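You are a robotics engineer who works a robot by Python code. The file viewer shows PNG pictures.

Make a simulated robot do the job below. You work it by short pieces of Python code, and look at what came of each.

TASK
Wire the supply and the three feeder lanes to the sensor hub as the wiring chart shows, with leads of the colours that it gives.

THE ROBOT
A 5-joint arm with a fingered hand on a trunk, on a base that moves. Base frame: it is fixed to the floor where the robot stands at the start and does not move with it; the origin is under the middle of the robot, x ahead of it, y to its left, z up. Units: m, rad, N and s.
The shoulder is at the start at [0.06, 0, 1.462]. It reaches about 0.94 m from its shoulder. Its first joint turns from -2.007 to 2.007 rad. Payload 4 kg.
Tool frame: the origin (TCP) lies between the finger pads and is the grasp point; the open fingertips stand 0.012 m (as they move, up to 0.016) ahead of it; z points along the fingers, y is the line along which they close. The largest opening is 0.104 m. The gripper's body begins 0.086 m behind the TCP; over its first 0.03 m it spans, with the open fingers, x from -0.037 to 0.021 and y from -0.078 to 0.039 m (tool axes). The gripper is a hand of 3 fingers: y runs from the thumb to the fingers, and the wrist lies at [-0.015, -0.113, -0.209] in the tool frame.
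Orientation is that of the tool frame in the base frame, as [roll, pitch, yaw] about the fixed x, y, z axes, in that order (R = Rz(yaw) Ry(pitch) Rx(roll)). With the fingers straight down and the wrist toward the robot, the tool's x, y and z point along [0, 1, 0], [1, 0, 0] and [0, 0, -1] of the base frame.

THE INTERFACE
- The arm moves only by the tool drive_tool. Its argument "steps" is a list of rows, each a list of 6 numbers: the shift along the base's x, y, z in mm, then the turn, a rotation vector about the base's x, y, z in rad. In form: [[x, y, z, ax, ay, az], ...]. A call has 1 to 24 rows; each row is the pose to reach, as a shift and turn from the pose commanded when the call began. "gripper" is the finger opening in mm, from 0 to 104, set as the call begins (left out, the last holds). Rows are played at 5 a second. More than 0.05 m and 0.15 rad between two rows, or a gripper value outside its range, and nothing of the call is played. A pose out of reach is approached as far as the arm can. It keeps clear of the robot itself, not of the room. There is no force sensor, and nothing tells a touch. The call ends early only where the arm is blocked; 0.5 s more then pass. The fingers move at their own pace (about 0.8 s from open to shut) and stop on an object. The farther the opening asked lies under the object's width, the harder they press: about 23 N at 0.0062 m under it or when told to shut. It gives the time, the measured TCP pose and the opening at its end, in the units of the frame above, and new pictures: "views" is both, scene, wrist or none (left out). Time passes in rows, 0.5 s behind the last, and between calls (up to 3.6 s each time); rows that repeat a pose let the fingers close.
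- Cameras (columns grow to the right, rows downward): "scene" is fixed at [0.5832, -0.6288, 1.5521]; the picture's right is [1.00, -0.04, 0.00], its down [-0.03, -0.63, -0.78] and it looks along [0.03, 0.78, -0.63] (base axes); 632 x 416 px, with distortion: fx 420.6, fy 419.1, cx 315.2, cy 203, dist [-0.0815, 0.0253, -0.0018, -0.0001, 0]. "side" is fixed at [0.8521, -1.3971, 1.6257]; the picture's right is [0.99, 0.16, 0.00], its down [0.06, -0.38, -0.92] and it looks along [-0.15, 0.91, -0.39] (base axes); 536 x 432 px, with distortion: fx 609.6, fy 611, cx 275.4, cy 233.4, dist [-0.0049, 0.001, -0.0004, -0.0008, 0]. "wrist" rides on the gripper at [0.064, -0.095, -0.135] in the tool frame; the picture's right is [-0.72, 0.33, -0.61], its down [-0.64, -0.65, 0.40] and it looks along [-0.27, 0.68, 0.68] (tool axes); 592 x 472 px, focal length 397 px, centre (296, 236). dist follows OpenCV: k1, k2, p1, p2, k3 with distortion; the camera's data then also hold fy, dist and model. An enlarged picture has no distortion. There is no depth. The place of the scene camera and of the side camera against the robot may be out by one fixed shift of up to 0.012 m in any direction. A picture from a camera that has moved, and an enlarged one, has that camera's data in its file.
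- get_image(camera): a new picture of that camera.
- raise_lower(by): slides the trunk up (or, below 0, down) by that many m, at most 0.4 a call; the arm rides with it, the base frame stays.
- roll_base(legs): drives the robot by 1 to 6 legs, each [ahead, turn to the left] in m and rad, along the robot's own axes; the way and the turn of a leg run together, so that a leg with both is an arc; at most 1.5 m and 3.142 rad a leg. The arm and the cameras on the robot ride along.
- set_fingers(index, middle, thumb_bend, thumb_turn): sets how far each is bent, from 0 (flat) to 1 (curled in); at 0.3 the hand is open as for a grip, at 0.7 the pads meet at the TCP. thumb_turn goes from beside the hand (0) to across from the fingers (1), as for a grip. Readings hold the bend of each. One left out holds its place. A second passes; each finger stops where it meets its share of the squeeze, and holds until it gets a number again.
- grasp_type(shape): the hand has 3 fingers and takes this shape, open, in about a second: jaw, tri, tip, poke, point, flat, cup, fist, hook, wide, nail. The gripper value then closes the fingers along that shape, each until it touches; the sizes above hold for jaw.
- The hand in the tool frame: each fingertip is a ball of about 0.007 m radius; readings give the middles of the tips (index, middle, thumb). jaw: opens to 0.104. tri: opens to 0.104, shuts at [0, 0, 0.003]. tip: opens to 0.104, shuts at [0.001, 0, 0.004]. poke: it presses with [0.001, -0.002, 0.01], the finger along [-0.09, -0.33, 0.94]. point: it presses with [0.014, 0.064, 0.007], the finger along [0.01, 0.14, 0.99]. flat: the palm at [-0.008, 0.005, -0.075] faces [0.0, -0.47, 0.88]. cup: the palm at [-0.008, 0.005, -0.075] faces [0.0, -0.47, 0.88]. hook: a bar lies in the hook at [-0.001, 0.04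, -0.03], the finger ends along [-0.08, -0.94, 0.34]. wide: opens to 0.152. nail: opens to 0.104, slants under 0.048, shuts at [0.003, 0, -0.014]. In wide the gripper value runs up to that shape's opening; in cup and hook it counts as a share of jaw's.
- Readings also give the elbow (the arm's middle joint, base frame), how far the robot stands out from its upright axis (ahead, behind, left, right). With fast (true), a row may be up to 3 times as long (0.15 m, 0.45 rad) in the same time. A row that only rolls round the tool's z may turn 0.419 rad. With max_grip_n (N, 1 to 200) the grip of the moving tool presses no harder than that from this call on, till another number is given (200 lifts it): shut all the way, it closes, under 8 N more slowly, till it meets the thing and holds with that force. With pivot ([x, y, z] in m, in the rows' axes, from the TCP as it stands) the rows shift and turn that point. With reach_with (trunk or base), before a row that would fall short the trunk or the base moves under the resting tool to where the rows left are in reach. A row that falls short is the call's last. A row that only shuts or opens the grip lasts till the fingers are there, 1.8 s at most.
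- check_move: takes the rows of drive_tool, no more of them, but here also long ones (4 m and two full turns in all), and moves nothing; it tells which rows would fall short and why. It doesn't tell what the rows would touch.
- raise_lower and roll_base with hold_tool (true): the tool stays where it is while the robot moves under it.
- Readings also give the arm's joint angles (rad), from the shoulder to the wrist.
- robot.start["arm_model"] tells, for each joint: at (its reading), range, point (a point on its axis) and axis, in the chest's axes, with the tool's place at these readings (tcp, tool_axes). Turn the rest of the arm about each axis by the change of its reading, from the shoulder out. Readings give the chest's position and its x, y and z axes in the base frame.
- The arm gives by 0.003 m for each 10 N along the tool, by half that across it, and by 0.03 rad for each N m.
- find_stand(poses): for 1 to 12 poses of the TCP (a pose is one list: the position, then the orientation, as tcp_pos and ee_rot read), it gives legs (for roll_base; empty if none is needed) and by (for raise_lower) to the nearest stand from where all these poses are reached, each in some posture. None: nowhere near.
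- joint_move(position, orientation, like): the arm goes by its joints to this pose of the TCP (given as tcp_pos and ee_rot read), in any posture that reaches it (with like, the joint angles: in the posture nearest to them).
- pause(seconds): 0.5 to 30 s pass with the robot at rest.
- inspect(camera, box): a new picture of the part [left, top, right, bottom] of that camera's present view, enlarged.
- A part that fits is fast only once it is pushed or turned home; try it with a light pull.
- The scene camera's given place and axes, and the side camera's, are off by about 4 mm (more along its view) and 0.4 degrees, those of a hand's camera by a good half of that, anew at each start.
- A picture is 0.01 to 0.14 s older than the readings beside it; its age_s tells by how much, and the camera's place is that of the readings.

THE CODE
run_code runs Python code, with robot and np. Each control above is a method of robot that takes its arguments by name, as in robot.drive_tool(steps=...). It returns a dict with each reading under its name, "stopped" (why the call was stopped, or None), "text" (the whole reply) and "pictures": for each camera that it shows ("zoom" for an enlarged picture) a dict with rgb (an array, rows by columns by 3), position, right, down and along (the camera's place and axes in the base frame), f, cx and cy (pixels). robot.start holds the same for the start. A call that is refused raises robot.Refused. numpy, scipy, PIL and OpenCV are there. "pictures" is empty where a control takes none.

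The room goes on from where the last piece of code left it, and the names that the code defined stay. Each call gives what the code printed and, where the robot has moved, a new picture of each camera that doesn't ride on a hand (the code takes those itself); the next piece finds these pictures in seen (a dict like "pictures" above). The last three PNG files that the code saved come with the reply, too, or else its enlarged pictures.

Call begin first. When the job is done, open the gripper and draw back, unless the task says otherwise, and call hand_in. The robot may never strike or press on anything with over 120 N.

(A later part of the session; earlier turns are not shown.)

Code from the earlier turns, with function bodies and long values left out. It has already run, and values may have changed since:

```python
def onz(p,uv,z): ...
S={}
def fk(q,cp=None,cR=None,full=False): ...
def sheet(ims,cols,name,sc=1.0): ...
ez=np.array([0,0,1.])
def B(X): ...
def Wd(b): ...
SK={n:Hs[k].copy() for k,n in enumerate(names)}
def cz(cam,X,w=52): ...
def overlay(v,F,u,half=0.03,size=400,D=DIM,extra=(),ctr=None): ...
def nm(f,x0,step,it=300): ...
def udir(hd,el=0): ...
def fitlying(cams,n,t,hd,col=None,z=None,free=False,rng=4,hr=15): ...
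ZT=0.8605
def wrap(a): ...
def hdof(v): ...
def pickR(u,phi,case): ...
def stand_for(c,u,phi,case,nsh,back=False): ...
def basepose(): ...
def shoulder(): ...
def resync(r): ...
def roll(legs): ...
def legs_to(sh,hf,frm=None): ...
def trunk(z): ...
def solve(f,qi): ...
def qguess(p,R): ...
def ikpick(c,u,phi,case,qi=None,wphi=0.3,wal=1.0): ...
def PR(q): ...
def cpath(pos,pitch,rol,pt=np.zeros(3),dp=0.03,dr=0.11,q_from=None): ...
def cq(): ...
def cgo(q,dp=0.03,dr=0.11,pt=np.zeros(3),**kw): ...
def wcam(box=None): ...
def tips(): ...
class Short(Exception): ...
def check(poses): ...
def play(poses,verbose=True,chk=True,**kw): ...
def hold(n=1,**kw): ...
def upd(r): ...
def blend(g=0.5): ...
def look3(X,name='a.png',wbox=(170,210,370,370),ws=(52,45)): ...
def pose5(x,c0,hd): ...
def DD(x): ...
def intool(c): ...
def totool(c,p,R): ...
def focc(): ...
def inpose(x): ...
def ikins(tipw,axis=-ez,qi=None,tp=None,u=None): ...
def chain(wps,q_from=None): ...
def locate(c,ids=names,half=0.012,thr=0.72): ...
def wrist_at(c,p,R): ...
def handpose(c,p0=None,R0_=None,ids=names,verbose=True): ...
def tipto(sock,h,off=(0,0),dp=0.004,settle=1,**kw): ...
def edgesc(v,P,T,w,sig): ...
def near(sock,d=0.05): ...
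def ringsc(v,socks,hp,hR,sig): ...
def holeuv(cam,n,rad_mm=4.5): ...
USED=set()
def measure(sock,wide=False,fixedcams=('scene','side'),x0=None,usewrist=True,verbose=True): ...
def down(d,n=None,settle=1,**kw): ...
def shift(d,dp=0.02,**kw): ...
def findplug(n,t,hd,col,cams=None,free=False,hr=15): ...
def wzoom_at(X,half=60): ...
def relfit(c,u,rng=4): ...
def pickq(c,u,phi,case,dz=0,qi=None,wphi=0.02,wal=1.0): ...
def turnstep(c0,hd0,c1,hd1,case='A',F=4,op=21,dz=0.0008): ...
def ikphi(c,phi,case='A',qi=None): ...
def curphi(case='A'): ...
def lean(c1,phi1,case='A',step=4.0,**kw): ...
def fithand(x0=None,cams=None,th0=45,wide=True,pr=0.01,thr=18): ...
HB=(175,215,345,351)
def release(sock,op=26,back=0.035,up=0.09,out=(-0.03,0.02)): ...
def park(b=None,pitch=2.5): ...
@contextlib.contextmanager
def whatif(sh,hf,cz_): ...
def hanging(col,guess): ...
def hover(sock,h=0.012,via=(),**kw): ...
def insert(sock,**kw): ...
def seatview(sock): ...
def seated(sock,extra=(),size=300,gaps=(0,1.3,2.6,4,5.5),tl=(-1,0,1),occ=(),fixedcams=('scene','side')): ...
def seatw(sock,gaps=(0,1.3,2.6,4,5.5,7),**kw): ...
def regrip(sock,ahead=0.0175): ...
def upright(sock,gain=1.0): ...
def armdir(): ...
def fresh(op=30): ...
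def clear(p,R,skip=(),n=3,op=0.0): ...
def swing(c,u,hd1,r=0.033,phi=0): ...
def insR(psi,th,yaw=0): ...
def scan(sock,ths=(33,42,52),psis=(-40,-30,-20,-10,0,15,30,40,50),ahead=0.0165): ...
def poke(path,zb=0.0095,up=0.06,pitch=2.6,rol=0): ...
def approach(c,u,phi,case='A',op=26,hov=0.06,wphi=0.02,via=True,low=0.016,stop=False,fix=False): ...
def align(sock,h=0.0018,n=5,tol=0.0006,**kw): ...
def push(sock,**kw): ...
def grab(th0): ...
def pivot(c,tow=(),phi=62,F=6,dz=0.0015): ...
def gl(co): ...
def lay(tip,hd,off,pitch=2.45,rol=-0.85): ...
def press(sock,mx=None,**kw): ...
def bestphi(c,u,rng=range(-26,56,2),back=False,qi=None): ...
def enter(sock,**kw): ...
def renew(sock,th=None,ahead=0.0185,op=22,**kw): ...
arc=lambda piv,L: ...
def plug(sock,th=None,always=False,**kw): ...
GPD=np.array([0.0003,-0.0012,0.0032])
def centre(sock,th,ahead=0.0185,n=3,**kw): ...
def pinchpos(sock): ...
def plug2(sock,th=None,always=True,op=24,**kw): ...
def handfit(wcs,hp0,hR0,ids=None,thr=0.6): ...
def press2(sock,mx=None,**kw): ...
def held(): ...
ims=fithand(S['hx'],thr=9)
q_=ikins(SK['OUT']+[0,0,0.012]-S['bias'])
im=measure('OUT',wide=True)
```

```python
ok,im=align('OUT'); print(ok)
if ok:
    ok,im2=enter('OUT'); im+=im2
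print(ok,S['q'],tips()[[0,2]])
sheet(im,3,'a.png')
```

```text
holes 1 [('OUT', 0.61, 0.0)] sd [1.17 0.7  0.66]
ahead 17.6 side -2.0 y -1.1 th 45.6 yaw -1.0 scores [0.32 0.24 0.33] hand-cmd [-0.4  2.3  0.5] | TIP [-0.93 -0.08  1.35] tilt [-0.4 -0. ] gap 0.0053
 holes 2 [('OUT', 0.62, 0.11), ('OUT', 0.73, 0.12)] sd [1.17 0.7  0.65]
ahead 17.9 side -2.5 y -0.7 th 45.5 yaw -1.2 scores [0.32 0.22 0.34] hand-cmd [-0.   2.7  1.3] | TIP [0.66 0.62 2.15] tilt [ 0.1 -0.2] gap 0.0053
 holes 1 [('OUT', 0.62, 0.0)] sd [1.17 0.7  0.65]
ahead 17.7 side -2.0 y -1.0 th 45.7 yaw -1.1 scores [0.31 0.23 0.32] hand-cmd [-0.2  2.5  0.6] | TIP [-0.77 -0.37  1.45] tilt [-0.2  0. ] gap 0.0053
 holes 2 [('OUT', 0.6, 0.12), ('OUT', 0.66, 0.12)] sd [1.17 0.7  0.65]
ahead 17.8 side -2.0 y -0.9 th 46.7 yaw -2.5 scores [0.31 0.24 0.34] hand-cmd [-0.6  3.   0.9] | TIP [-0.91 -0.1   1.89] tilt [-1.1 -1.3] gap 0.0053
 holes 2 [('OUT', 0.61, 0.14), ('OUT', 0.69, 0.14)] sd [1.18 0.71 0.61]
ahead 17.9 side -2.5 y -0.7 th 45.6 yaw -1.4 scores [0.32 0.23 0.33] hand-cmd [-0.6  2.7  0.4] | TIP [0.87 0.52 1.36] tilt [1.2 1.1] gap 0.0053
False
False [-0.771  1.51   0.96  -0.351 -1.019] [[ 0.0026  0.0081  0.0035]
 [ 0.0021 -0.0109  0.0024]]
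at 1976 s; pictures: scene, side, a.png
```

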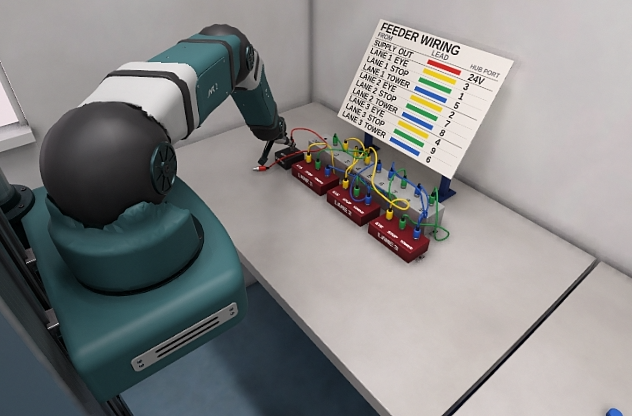

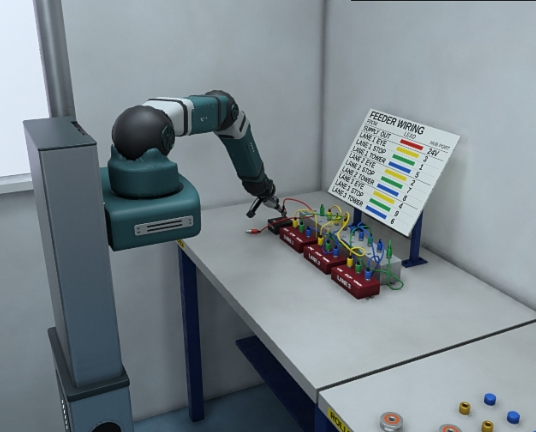

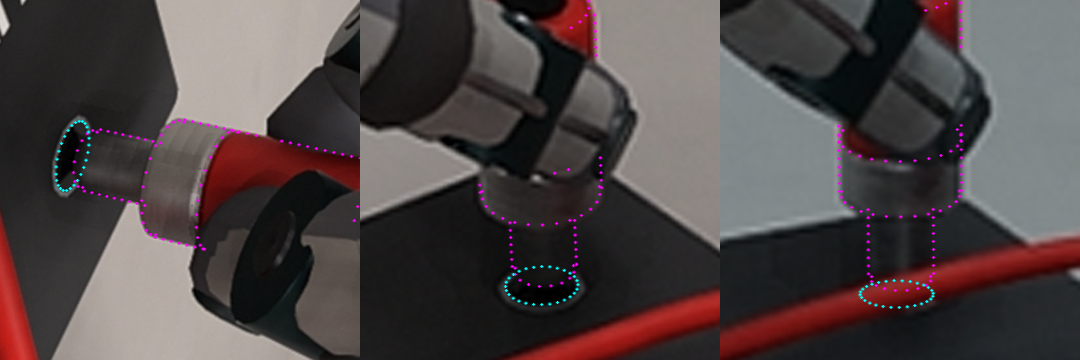

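```python
e_=S['tw']-SK['OUT']; e_[2]=0
shift(-0.55*e_+0.003*ez,dp=0.004,verbose=False); shift(-0.003*ez,dp=0.0016,verbose=False); hold(1)
im=measure('OUT')
e_=B(S['tw']-SK['OUT'])
if np.hypot(*e_[:2])<0.0009:
    ok,im2=enter('OUT'); im+=im2
print(ok,S['q'],tips()[[0,2]])
sheet(im,3,'a.png')
```

```text
holes 1 [('OUT', 0.64, 0.0)] sd [1.18 0.71 0.62]
ahead 17.6 side -1.9 y -1.1 th 45.6 yaw -1.4 scores [0.33 0.22 0.32] hand-cmd [-0.   2.9  0.6] | TIP [0.33 0.12 1.82] tilt [1.1 1.1] gap 0.0053
OUT collar gap mm 11.77 tilt 5.4 9.4 off 0.3 -0.4 score 0.18
 holes 0 hand-cmd [2.1 2.7 1.8] tips [[0.5, 6.9, 2.5], [2.1, -10.9, 2.4]]
NOT ENTERED
t 1980.4 pB [0.7193 0.0361 0.9317] err mm [ 0.3  0.4 -0.5] rot [-0.003 -0.001  0.001] q [-0.771  1.504  0.97  -0.354 -1.019] gap 0.0056 cz 1.3516
False [-0.771  1.504  0.97  -0.354 -1.019] [[ 0.0005  0.0069  0.0025]
 [ 0.0026 -0.011   0.0021]]
at 1980 s; pictures: scene, side, a.png
```

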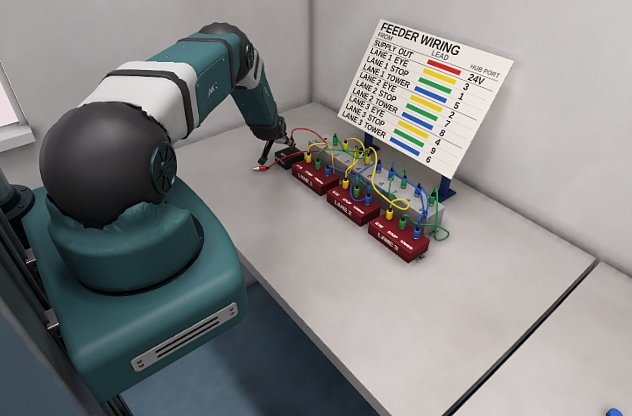

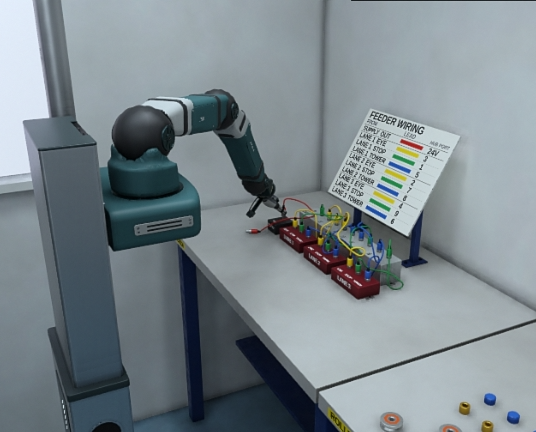

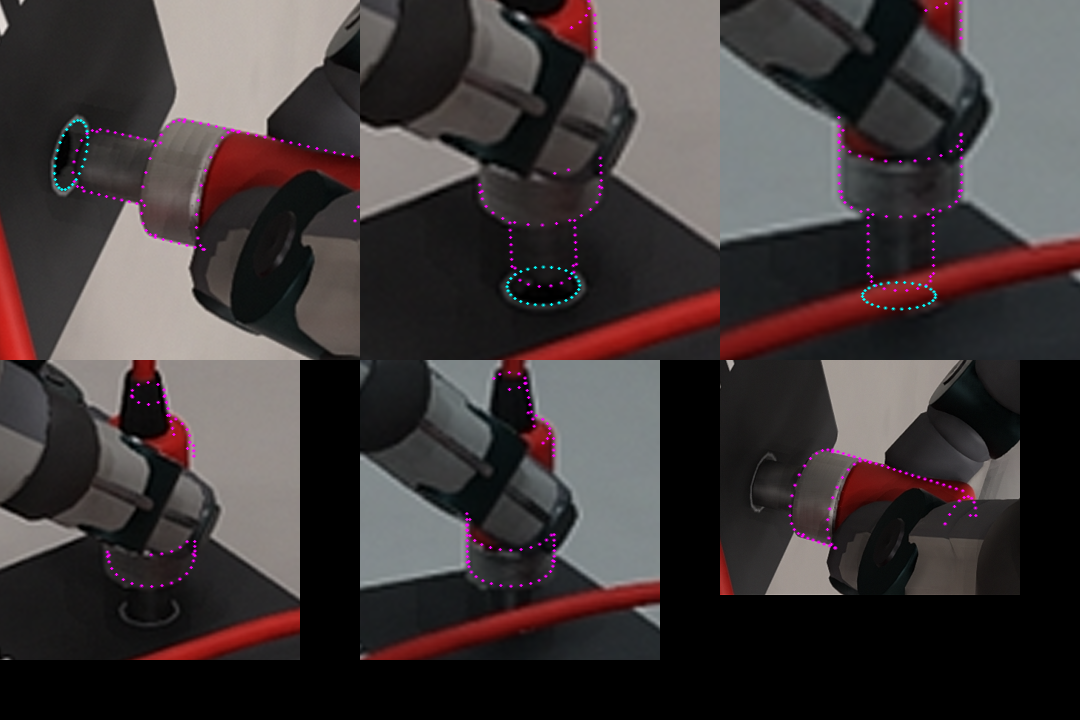

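```python
S['bias']=S['nb']
im=measure('OUT')
sheet(im,3,'a.png')
```

```text
 holes 1 [('OUT', 0.77, 0.0)] sd [1.18 0.71 0.62]
ahead 18.4 side -1.6 y -1.1 th 46.3 yaw 0.8 scores [0.33 0.2  0.35] hand-cmd [0.1 3.  0.9] | TIP [0.06 0.65 3.05] tilt [0.6 3.2] gap 0.0056
at 1980 s; pictures: a.png
```

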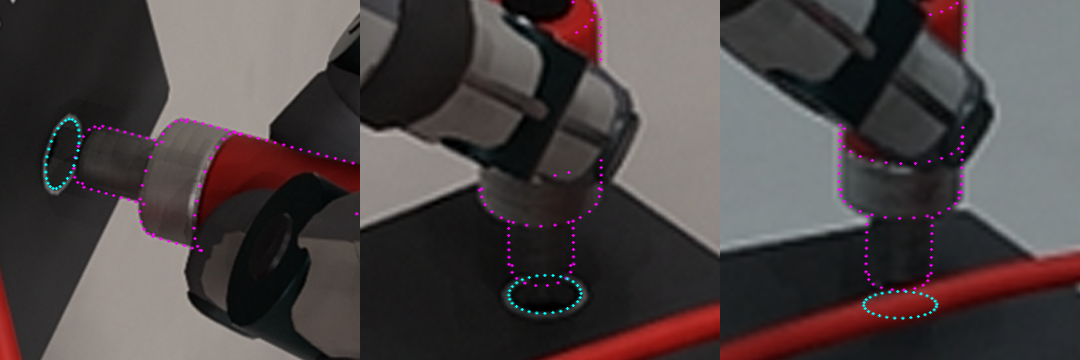

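```python
shift(Wd([-0.0003,-0.0006,-0.001]),dp=0.002,verbose=False); hold(1)
im=measure('OUT')
h_=S['tw'][2]-SK['OUT'][2]; S['bias']=S['hp']-S['p']; print('bias',B(S['bias'])*1000)
down(h_+0.0035,n=4)
im+=seatw('OUT',gaps=(6.6,8,9.2))
print(tips()[[0,2]])
sheet(im,3,'a.png'); sheet([wcam(HB)['rgb'],cz('scene',SK['OUT']+[0,0,0.02],22)['rgb']],2,'b.png')
```

```text
holes 1 [('OUT', 0.66, 0.01)] sd [1.18 0.71 0.62]
ahead 18.2 side -1.4 y -1.3 th 45.6 yaw 1.8 scores [0.34 0.2  0.34] hand-cmd [0.2 3.  1.6] | TIP [-0.07  0.27  2.89] tilt [1.4 4.2] gap 0.0056
bias [0.4838 2.3574 1.1474]
t 1982.8 pB [0.7184 0.0346 0.9253] err mm [-0.3 -0.6  0.5] rot [-0.005 -0.001 -0.001] q [-0.771  1.522  0.955 -0.358 -1.021] gap 0.0058 cz 1.3516
OUT collar gap mm 9.33 tilt 3.0 4.9 off 0.2 -0.6 score 0.21
 holes 0 hand-cmd [0.2 1.8 1.7] tips [[0.5, 6.9, 2.5], [1.4, -9.9, 2.8]]
[[ 0.0005  0.0069  0.0025]
 [ 0.0014 -0.0099  0.0028]]
at 1983 s; pictures: scene, side, a.png, b.png
```

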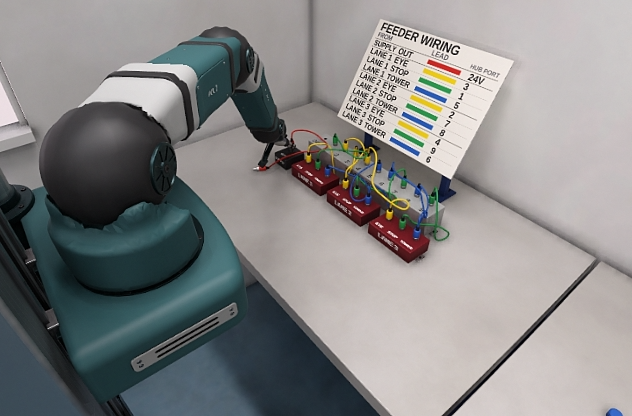

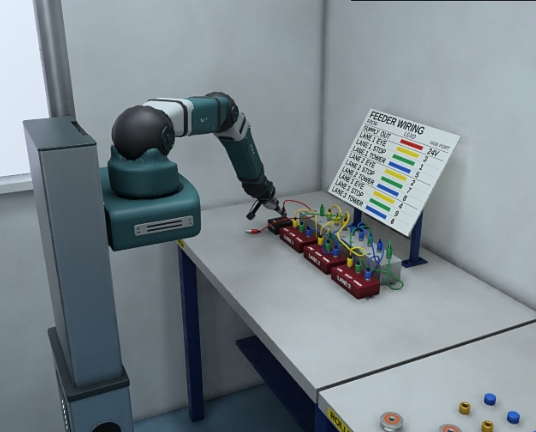

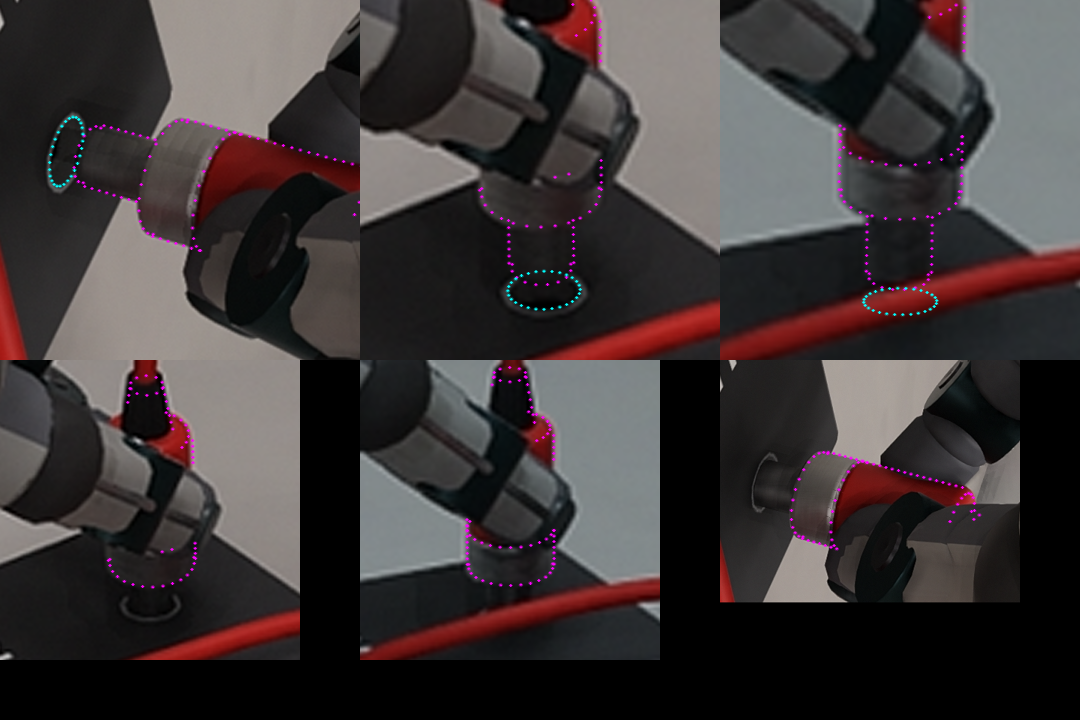

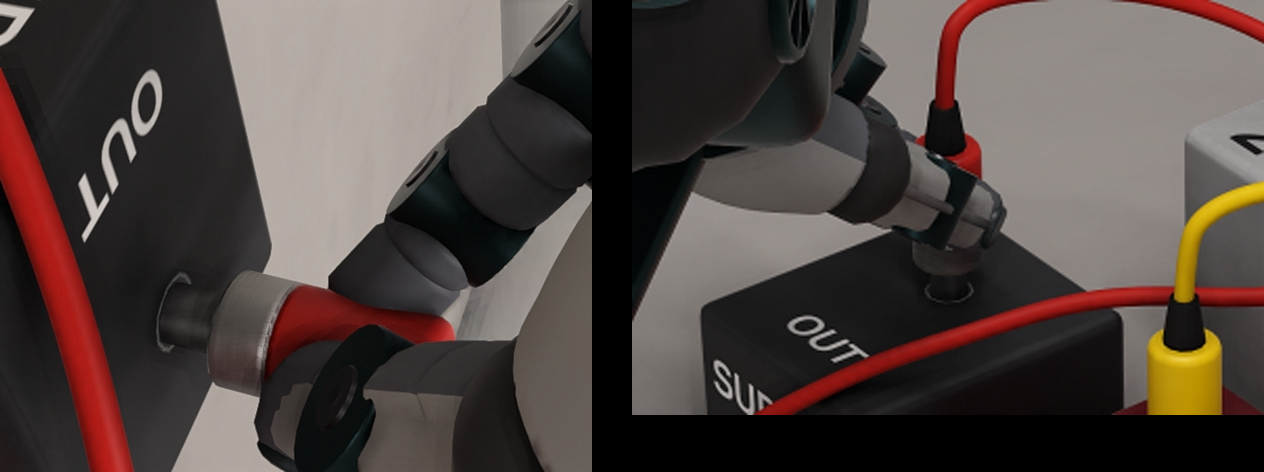

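```python
d_=0.0045; upright('OUT',0.6); shift(-d_*ez-0.17*d_*armdir(),dp=0.002,verbose=False); hold(1); im=seatw('OUT',gaps=(4,5.5,7,8.5))
print(tips()[[0,2]],B(S['p']-S['pc'])*1000)
sheet(im,3,'a.png'); sheet([wcam(HB)['rgb'],cz('scene',SK['OUT']+[0,0,0.02],22)['rgb']],2,'b.png')
```

```text
OUT collar gap mm 5.59 tilt -0.5 -2.3 off 0.2 -0.2 score 0.23
 holes 0 hand-cmd [1.8 3.6 1.8] tips [[1.9, 7.1, 2.6], [1.0, -8.6, 1.3]]
[[ 0.0019  0.0071  0.0026]
 [ 0.001  -0.0086  0.0013]] [1.2886 1.2018 0.6156]
at 1985 s; pictures: scene, side, a.png, b.png
```

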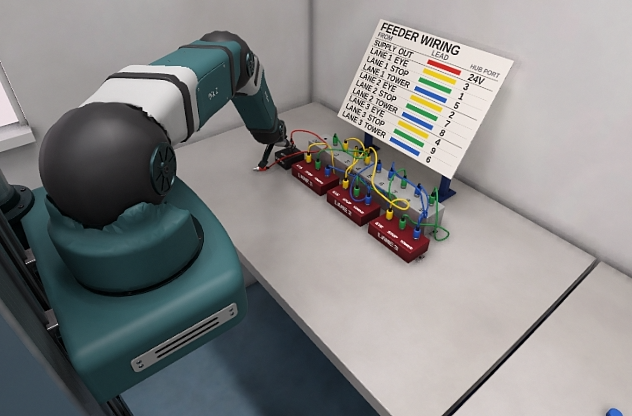

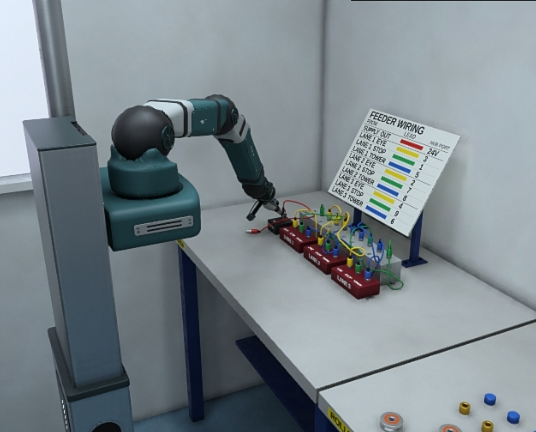

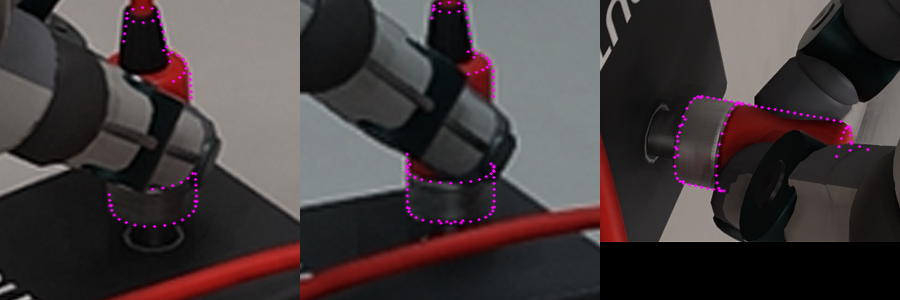

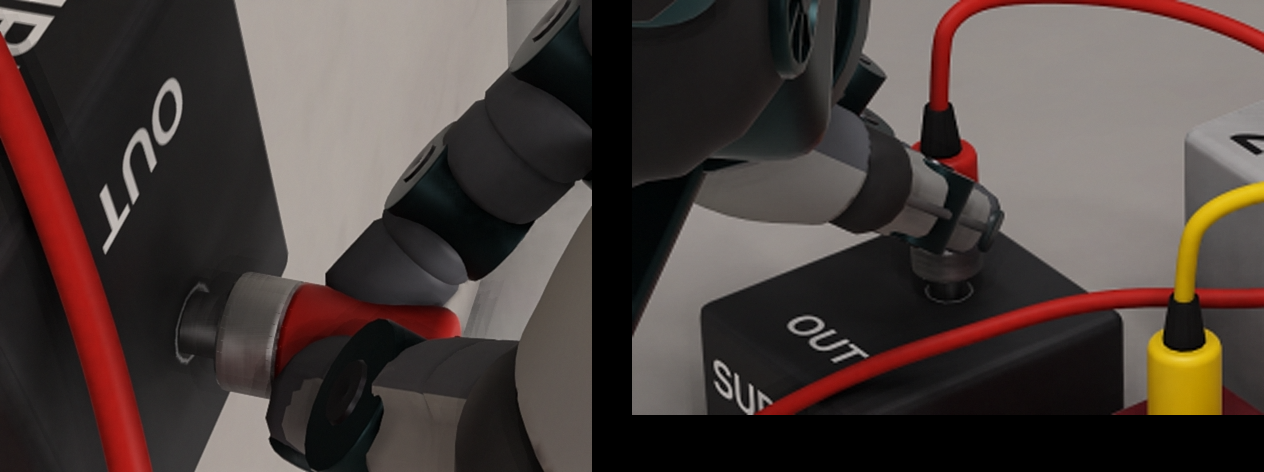

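```python
shift(0.001*ez,dp=0.002,verbose=False); hold(2,gripper=24); im=seatw('OUT',gaps=(4,5.5,7,8.5))
im+=centre('OUT',45,ahead=0.019,n=2)
print(clear(S['p'],S['R'],op=0.012))
sheet(im,3,'a.png')
```

```text
OUT collar gap mm 6.17 tilt -0.8 -2.0 off 0.1 -0.0 score 0.29
 holes 0 hand-cmd [1.  3.5 0.4] tips [[1.7, 19.6, 2.7], [-0.3, -20.5, 2.3]]
  centre err [-0.2 -0.9  3.5]
OUT collar gap mm 7.71 tilt 3.5 2.4 off 0.7 -1.2 score 0.22
 holes 0 hand-cmd [2.2 1.5 1.1] tips [[1.7, 19.6, 2.7], [-0.3, -20.5, 2.3]]
  centre err [-2.5 -1.2  0.8]
OUT collar gap mm 5.55 tilt -1.4 -2.1 off 0.0 -0.5 score 0.28
 holes 0 hand-cmd [0.1 2.3 0.2] tips [[1.7, 19.6, 2.7], [-0.3, -20.5, 2.3]]
[(17, 'itip', 'supply'), (32, 'ttip', 'lane'), (36, 'tip_', '1E')]
at 1988 s; pictures: scene, side, a.png
```

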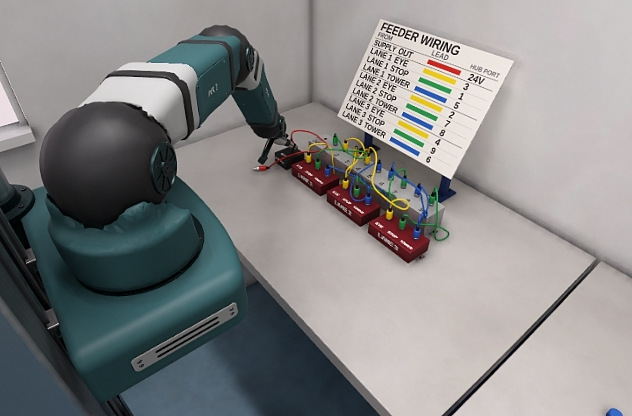

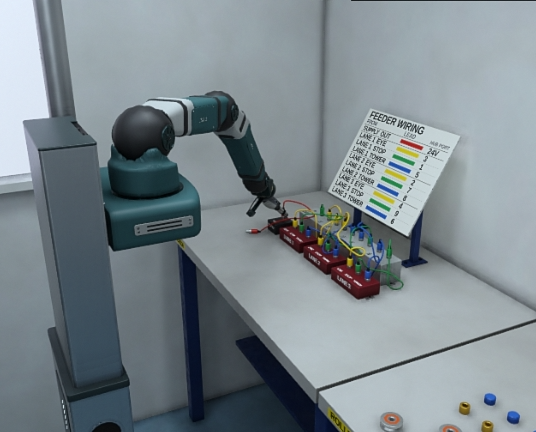

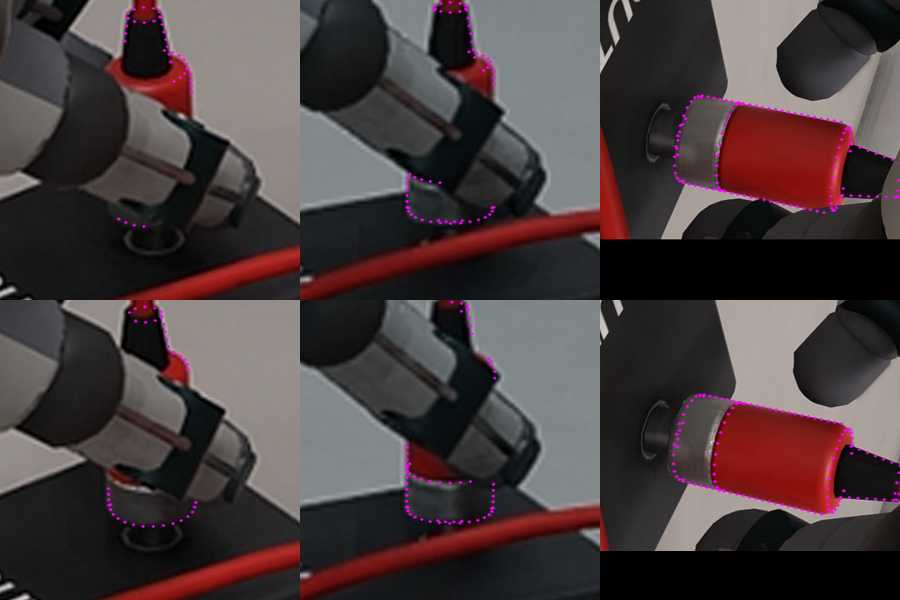

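```python
print(GPD)
ims=fithand(np.r_[19,0,-1.2,15,0],thr=5)
print('err by pose',B(S['sF']-S['su']*0.019-(S['hp']+S['hR']@GPD))*1000)
e_=S['F']-S['u']*0.019-GPD; print('err by wrist',B(S['Rc']@e_)*1000)
sheet(ims,1,'a.png')
```

```text
[ 0.0003 -0.0012  0.0032]
in hand: ahead 19.7 side -1.3 y -0.5 theta 41.2 yaw 1.1 score 0.61 gap 0.0289
err by pose [ 3.1     1.7282 -1.0368]
err by wrist [ 0.5603  0.2153 -0.4133]
at 1988 s; pictures: a.png
```

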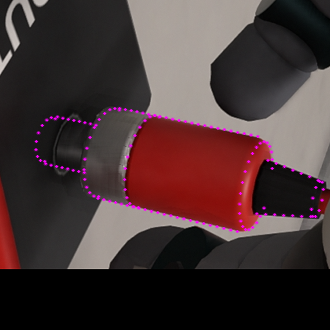

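```python
shift(Wd([0.0015,0.0008,-0.0003]),dp=0.002,verbose=False); hold(1)
hold(3,gripper=0,max_grip_n=30); im=seatw('OUT',gaps=(4,5.5,7,8.5)); print(held())
g1,g2,ims=pinchpos('OUT')
sheet(im+ims,4,'a.png')
```

```text
OUT collar gap mm 6.61 tilt 1.9 -1.1 off -0.0 -0.6 score 0.24
 holes 0 hand-cmd [1.1 2.2 1.3] tips [[2.4, 11.7, 5.0], [1.7, -10.6, 2.6]]
True
in hand: ahead 18.1 side -0.0 y -1.3 theta 42.0 yaw -1.4 score 0.39 gap 0.0093
  pinch-socket by holes [-0.4  0.3 25.5] by plug [-0.4  0.3 25.5] sep 22.3
at 1991 s; pictures: scene, side, a.png
```

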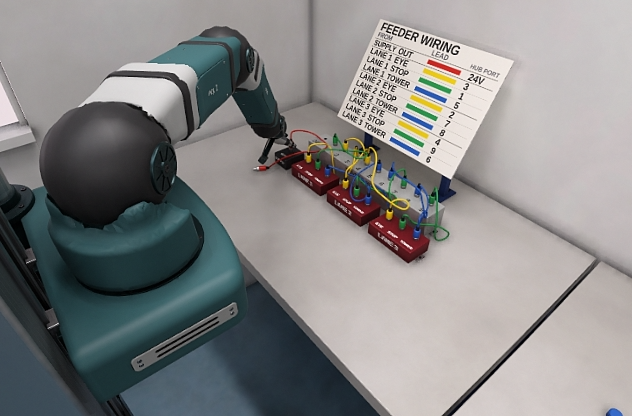

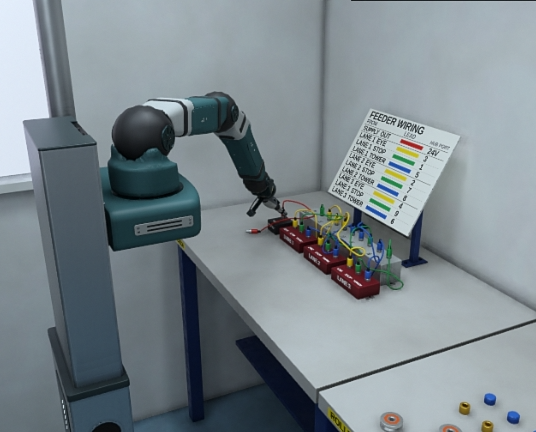

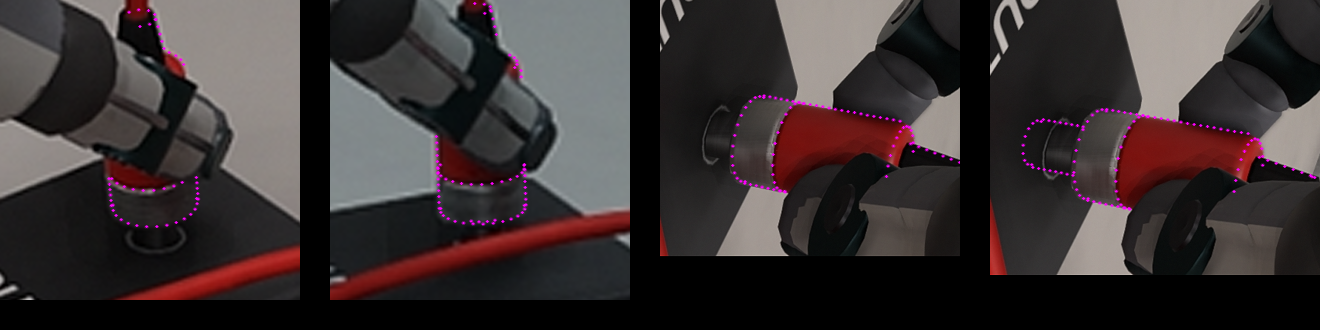

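```python
ok,im=press2('OUT'); print(ok,S['q'])
sheet(im,3,'a.png'); sheet([wcam(HB)['rgb'],cz('scene',SK['OUT']+[0,0,0.02],22)['rgb']],2,'b.png')
```

```text
in hand: ahead 18.1 side -0.1 y -1.2 theta 36.9 yaw 1.9 score 0.39 gap 0.0093
  pinch-socket by holes [-0.4  0.3 25.5] by plug [-0.5  0.2 25.5] sep 22.3
OUT collar gap mm 5.98 tilt 1.6 -4.2 off -0.0 -0.7 score 0.23
 holes 0 hand-cmd [0.7 3.7 4.4] tips [[2.4, 11.7, 5.0], [-0.5, -10.8, 1.8]]
in hand: ahead 18.0 side 0.3 y -1.2 theta 35.8 yaw 0.9 score 0.37 gap 0.0093
  pinch-socket by holes [-0.4  1.3 24.7] by plug [-0.2  1.4 24.2] sep 22.5
OUT collar gap mm 4.13 tilt 1.4 -1.9 off 0.0 -0.2 score 0.21
 holes 0 hand-cmd [0.8 4.1 6.3] tips [[0.9, 10.9, 3.6], [-0.5, -10.8, 1.8]]
in hand: ahead 18.3 side 0.5 y -0.9 theta 38.7 yaw 0.6 score 0.36 gap 0.0085
  pinch-socket by holes [-0.4  0.3 22.6] by plug [ 0.1  0.8 22.2] sep 21.7
OUT collar gap mm 0.25 tilt 0.9 -1.1 off 0.3 -0.5 score 0.19
 holes 0 hand-cmd [0.9 3.6 7.3] tips [[0.9, 10.9, 3.6], [-0.5, -10.8, 1.8]]
lag 6.1 total 13.5
True [-0.771  1.541  0.904 -0.279 -1.026]
at 1995 s; pictures: scene, side, a.png, b.png
```

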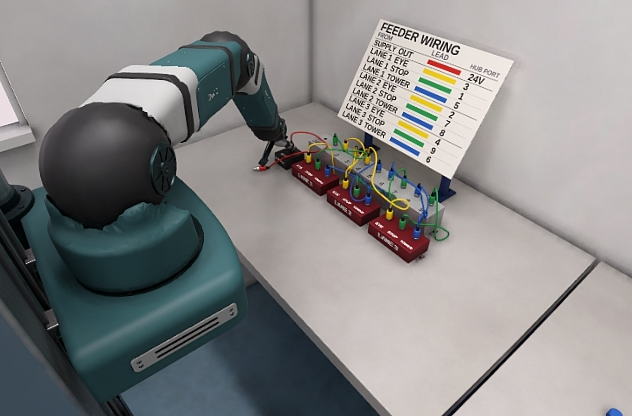

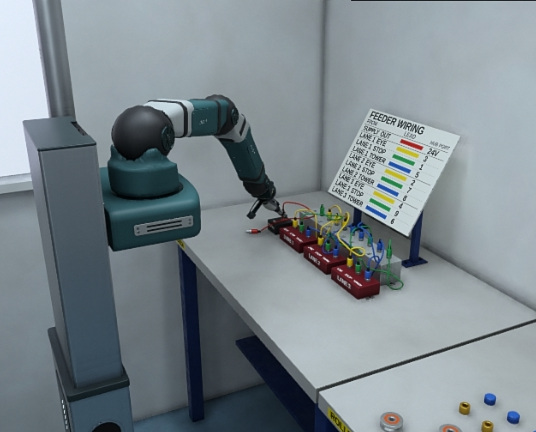

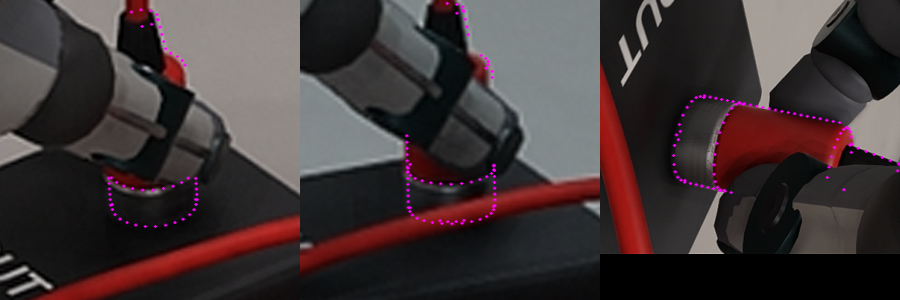

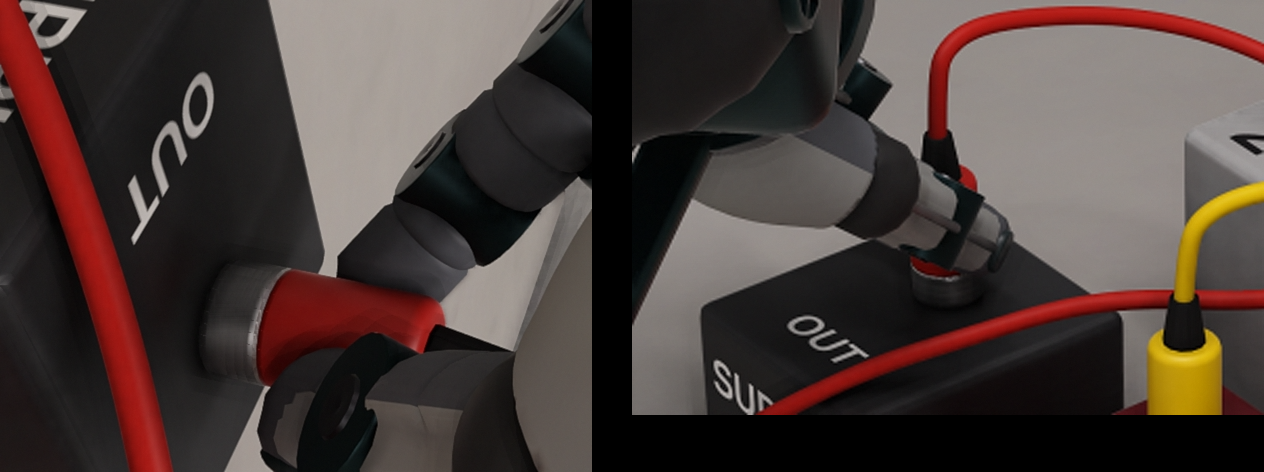

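```python
shift(-0.0062*ez-0.0008*armdir(),dp=0.002,verbose=False); hold(1); im=seatw('OUT'); print('lag',(S['p']-S['pc'])[2]*1000)
shift(0.0062*ez+0.0012*armdir(),dp=0.003,verbose=False)
hold(2,gripper=22); USED.add('OUT'); zt=S['Rc'][:,2]
shift(-0.035*zt+[0,0,.006],dp=0.012,verbose=False); hold(1)
im+=seatw('OUT')
sheet(im,3,'a.png')
shift(Wd([-0.05,-0.02,0.10]),dp=0.03)
sheet([cz('scene',Wd([0.68,0.02,0.92]),70)['rgb'],cz('side',Wd([0.68,0.02,0.92]),60)['rgb'],wcam()['rgb']],3,'b.png')
```

```text
OUT collar gap mm -0.34 tilt -2.0 -2.7 off -0.1 0.1 score 0.22
 holes 0 hand-cmd [1.2 4.6 8.8] tips [[0.9, 10.9, 3.6], [0.6, -10.9, 2.2]]
lag 7.699998583893031
OUT collar gap mm 1.93 tilt 4.2 5.6 off 0.1 -0.8 score 0.36
 holes 0 hand-cmd [0.4 1.6 1.8] tips [[-0.4, 18.7, 4.5], [-0.2, -18.8, 3.0]]
t 2002.0 pB [0.644  0.0166 1.0461] err mm [-0.5  1.7 -0.9] rot [-0.002  0.002 -0.001] q [-0.826  1.051  1.541 -0.419 -1.026] gap 0.0231 cz 1.3521
at 2002 s; pictures: scene, side, a.png, b.png
```

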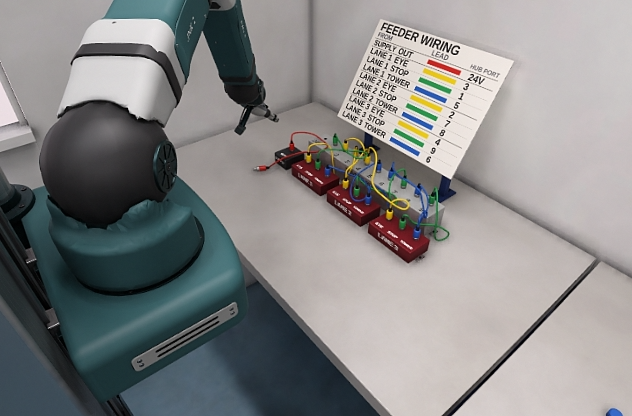

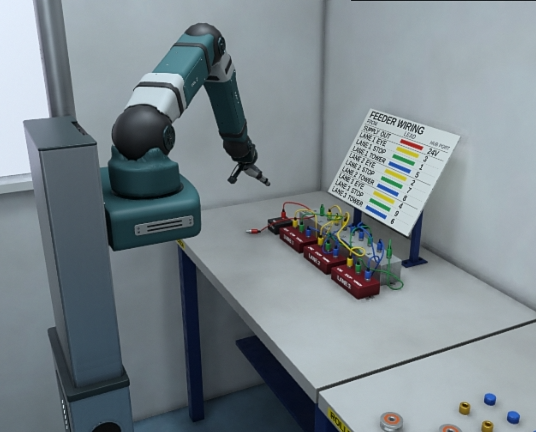

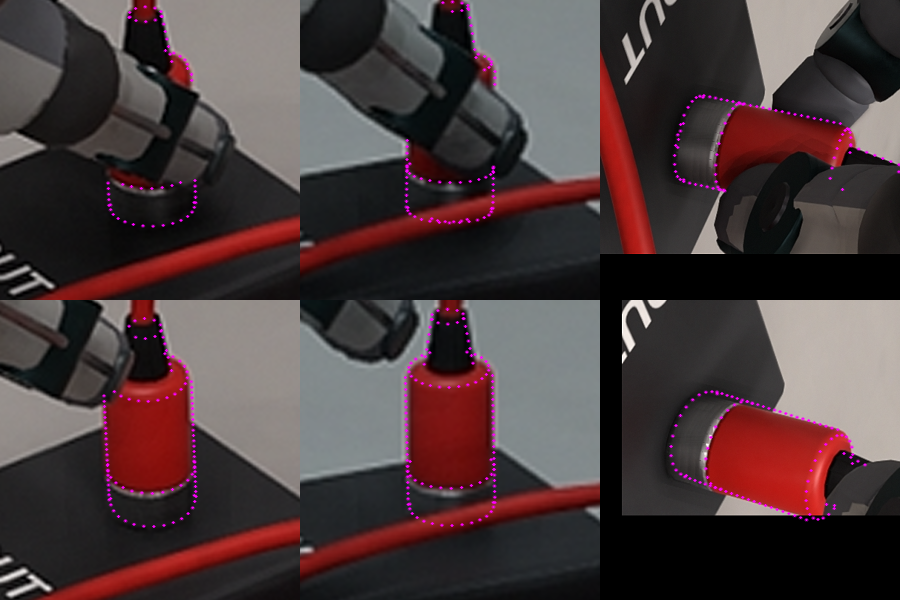

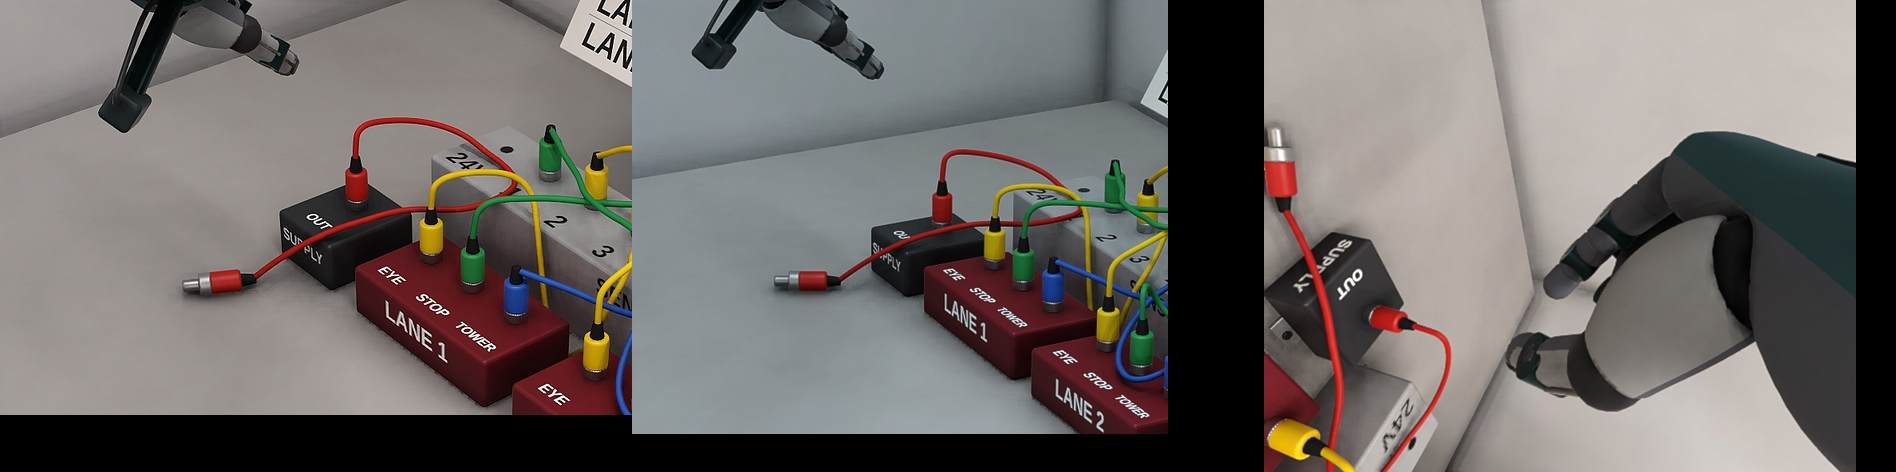

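```python
park([0.50,-0.10,1.12])
X_=Wd([0.68,0.02,0.92]); c1=cz('scene',X_,70); Xp=onz(c1,(227,281),ZT+0.0075); print(B(Xp))
rb=findplug(*B(Xp)[:2],158,'r',free=True,hr=20); cB,uB=rb[0],rb[1]
S['bias']=np.array([0,0,0.0012])
ph=bestphi(cB,uB,range(-30,30,2))
for ph_,d_ in ((ph,(0,0)),(ph+8,(0,0)),(10,(-0.025,0.015)),(35,(-0.04,0.04)),(58,(-0.045,0.065))):
    q_=ikphi(cB+Wd([d_[0],d_[1],0]),ph_,'A',ikpick(cB,uB,ph,'A',wphi=0.02)[0]); p_,R_=fk(q_)
    print(ph_,np.round(q_,2),'hd',hdof(np.cross(ez,R_[:,1])),clear(p_,R_,op=0.012))
sheet(rb[2],2,'a.png')
```

```text
[0.6248 0.0521 0.868 ]
plug centre [0.6236 0.0526 0.868 ] hd 152.3 el 0.1 score 0.50
best phi (np.float64(0.6596159407479346), -10, array([-0.8448,  1.5604,  0.8456,  0.07  , -0.2852]), [(25, 'mpip', 'supply')])
-10 [-0.84  1.56  0.85  0.07 -0.29] hd 151.68232003175024 [(25, 'mpip', 'supply'), (71, 'mpip', 'OUT'), (74, 'ttip', 'lane')]
-2 [-0.83  1.57  0.83  0.1  -0.06] hd 140.6432024500846 [(16, 'mpip', 'supply'), (61, 'mpip', 'OUT'), (75, 'mdip', 'lane')]
10 [-0.86  1.54  0.92  0.02  0.28] hd 126.33418463207441 [(34, 'mpip', 'supply'), (71, 'mmcp', 'OUT'), (88, 'palm1', 'lane')]
35 [-0.88  1.56  1.04 -0.32  0.86] hd 103.18148604141253 [(41, 'ipip', 'supply'), (71, 'palm1', 'lane'), (74, 'palm1', 'OUT')]
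58 [-0.9   1.72  0.94 -0.65  1.21] hd 93.45224532755148 [(48, 'palm1', 'supply'), (69, 'palm1', 'lane'), (86, 'palm1', 'OUT')]
at 2004 s; pictures: scene, side, a.png
```

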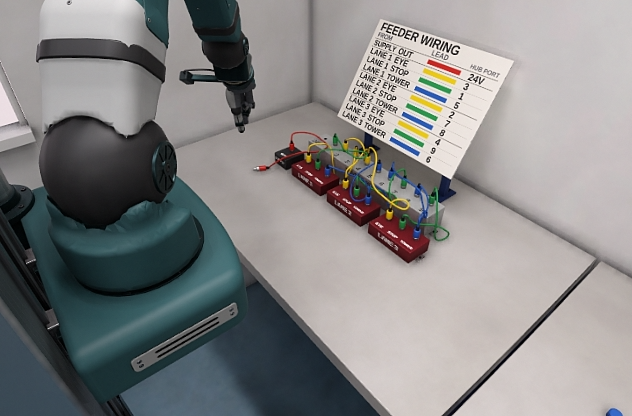

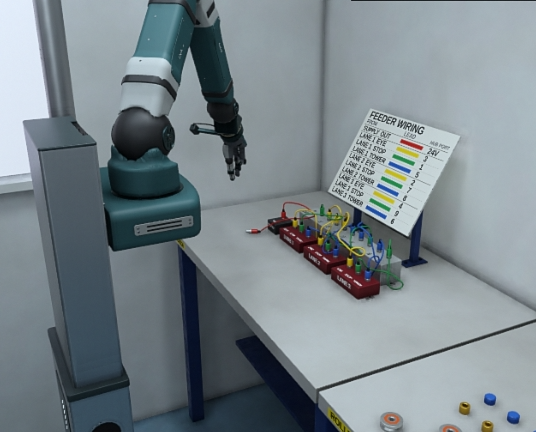

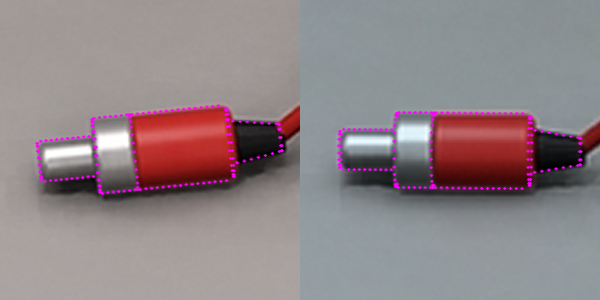

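```python
fresh(26)
cB,uB,im=approach(cB,uB,-10,op=24,fix=True)
sheet([im,cz('scene',cB,50)['rgb'],cz('side',cB,45)['rgb']],3,'a.png')
```

```text
{'mis': -0.6}
 wrist sees offset [ 0.7 -2.  -0.1] score 0.52
{'mis': -0.7} gap 0.0246 z err 2.5
at 2013 s; pictures: scene, side, a.png
```

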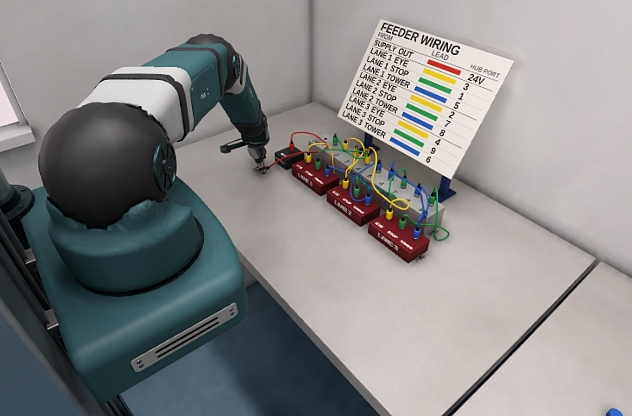

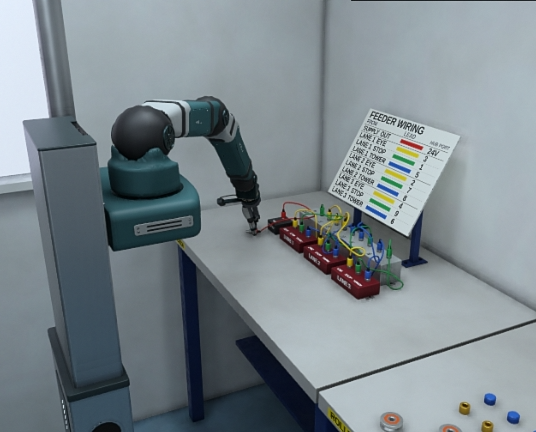

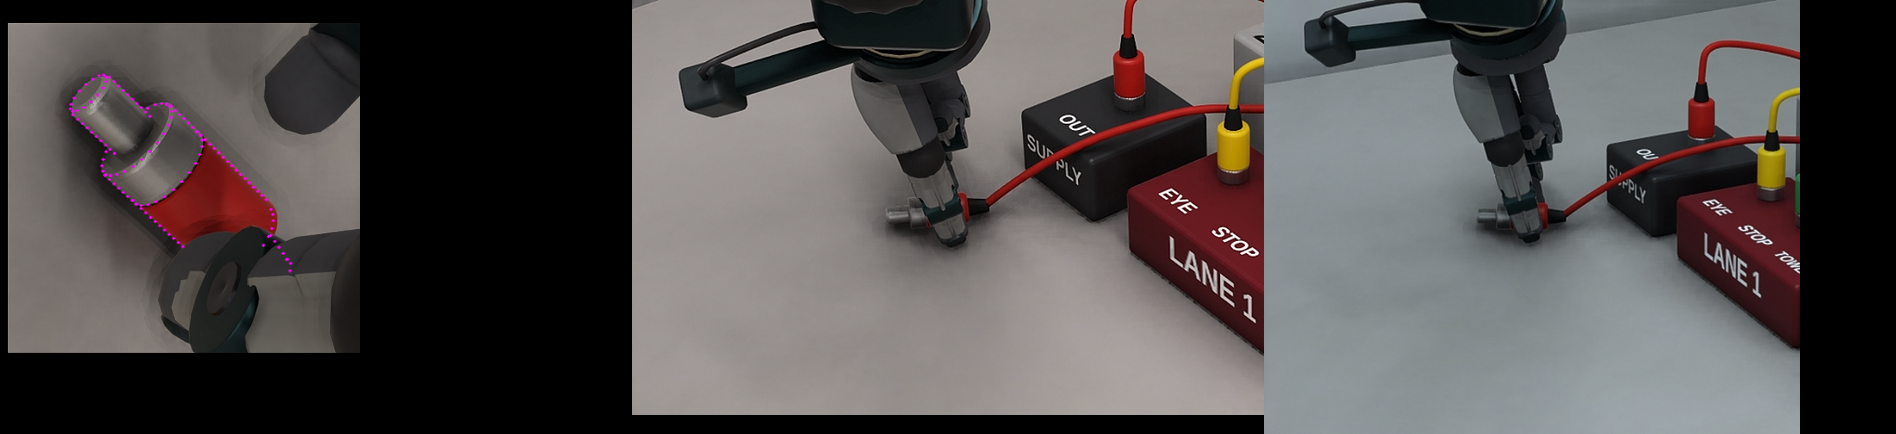

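```python
hold(4,gripper=0,max_grip_n=6); ims=fithand(th0=100,thr=6); assert held()
cc=cB+[0,0,0.0015-S['bias'][2]]
for d_,ph_ in [((-0.022,0.014),4),((-0.018,0.024),24)]:
    cc=cc+Wd([d_[0],d_[1],0]); lean(cc,ph_,verbose=False)
ims+=fithand(th0=72,thr=12); print(tips()[[0,2]],held())
sheet(list(ims),2,'a.png'); sheet([cz('scene',cc,60)['rgb'],cz('side',cc,55)['rgb']],2,'b.png')
```

```text
in hand: ahead 19.0 side -1.1 y -1.0 theta 98.3 yaw -1.7 score 0.46 gap 0.0078
in hand: ahead 18.4 side -1.0 y -1.8 theta 69.5 yaw -4.9 score 0.38 gap 0.006
[[ 0.0006  0.0106  0.004 ]
 [-0.0005 -0.0104  0.0035]] True
at 2017 s; pictures: scene, side, a.png, b.png
```

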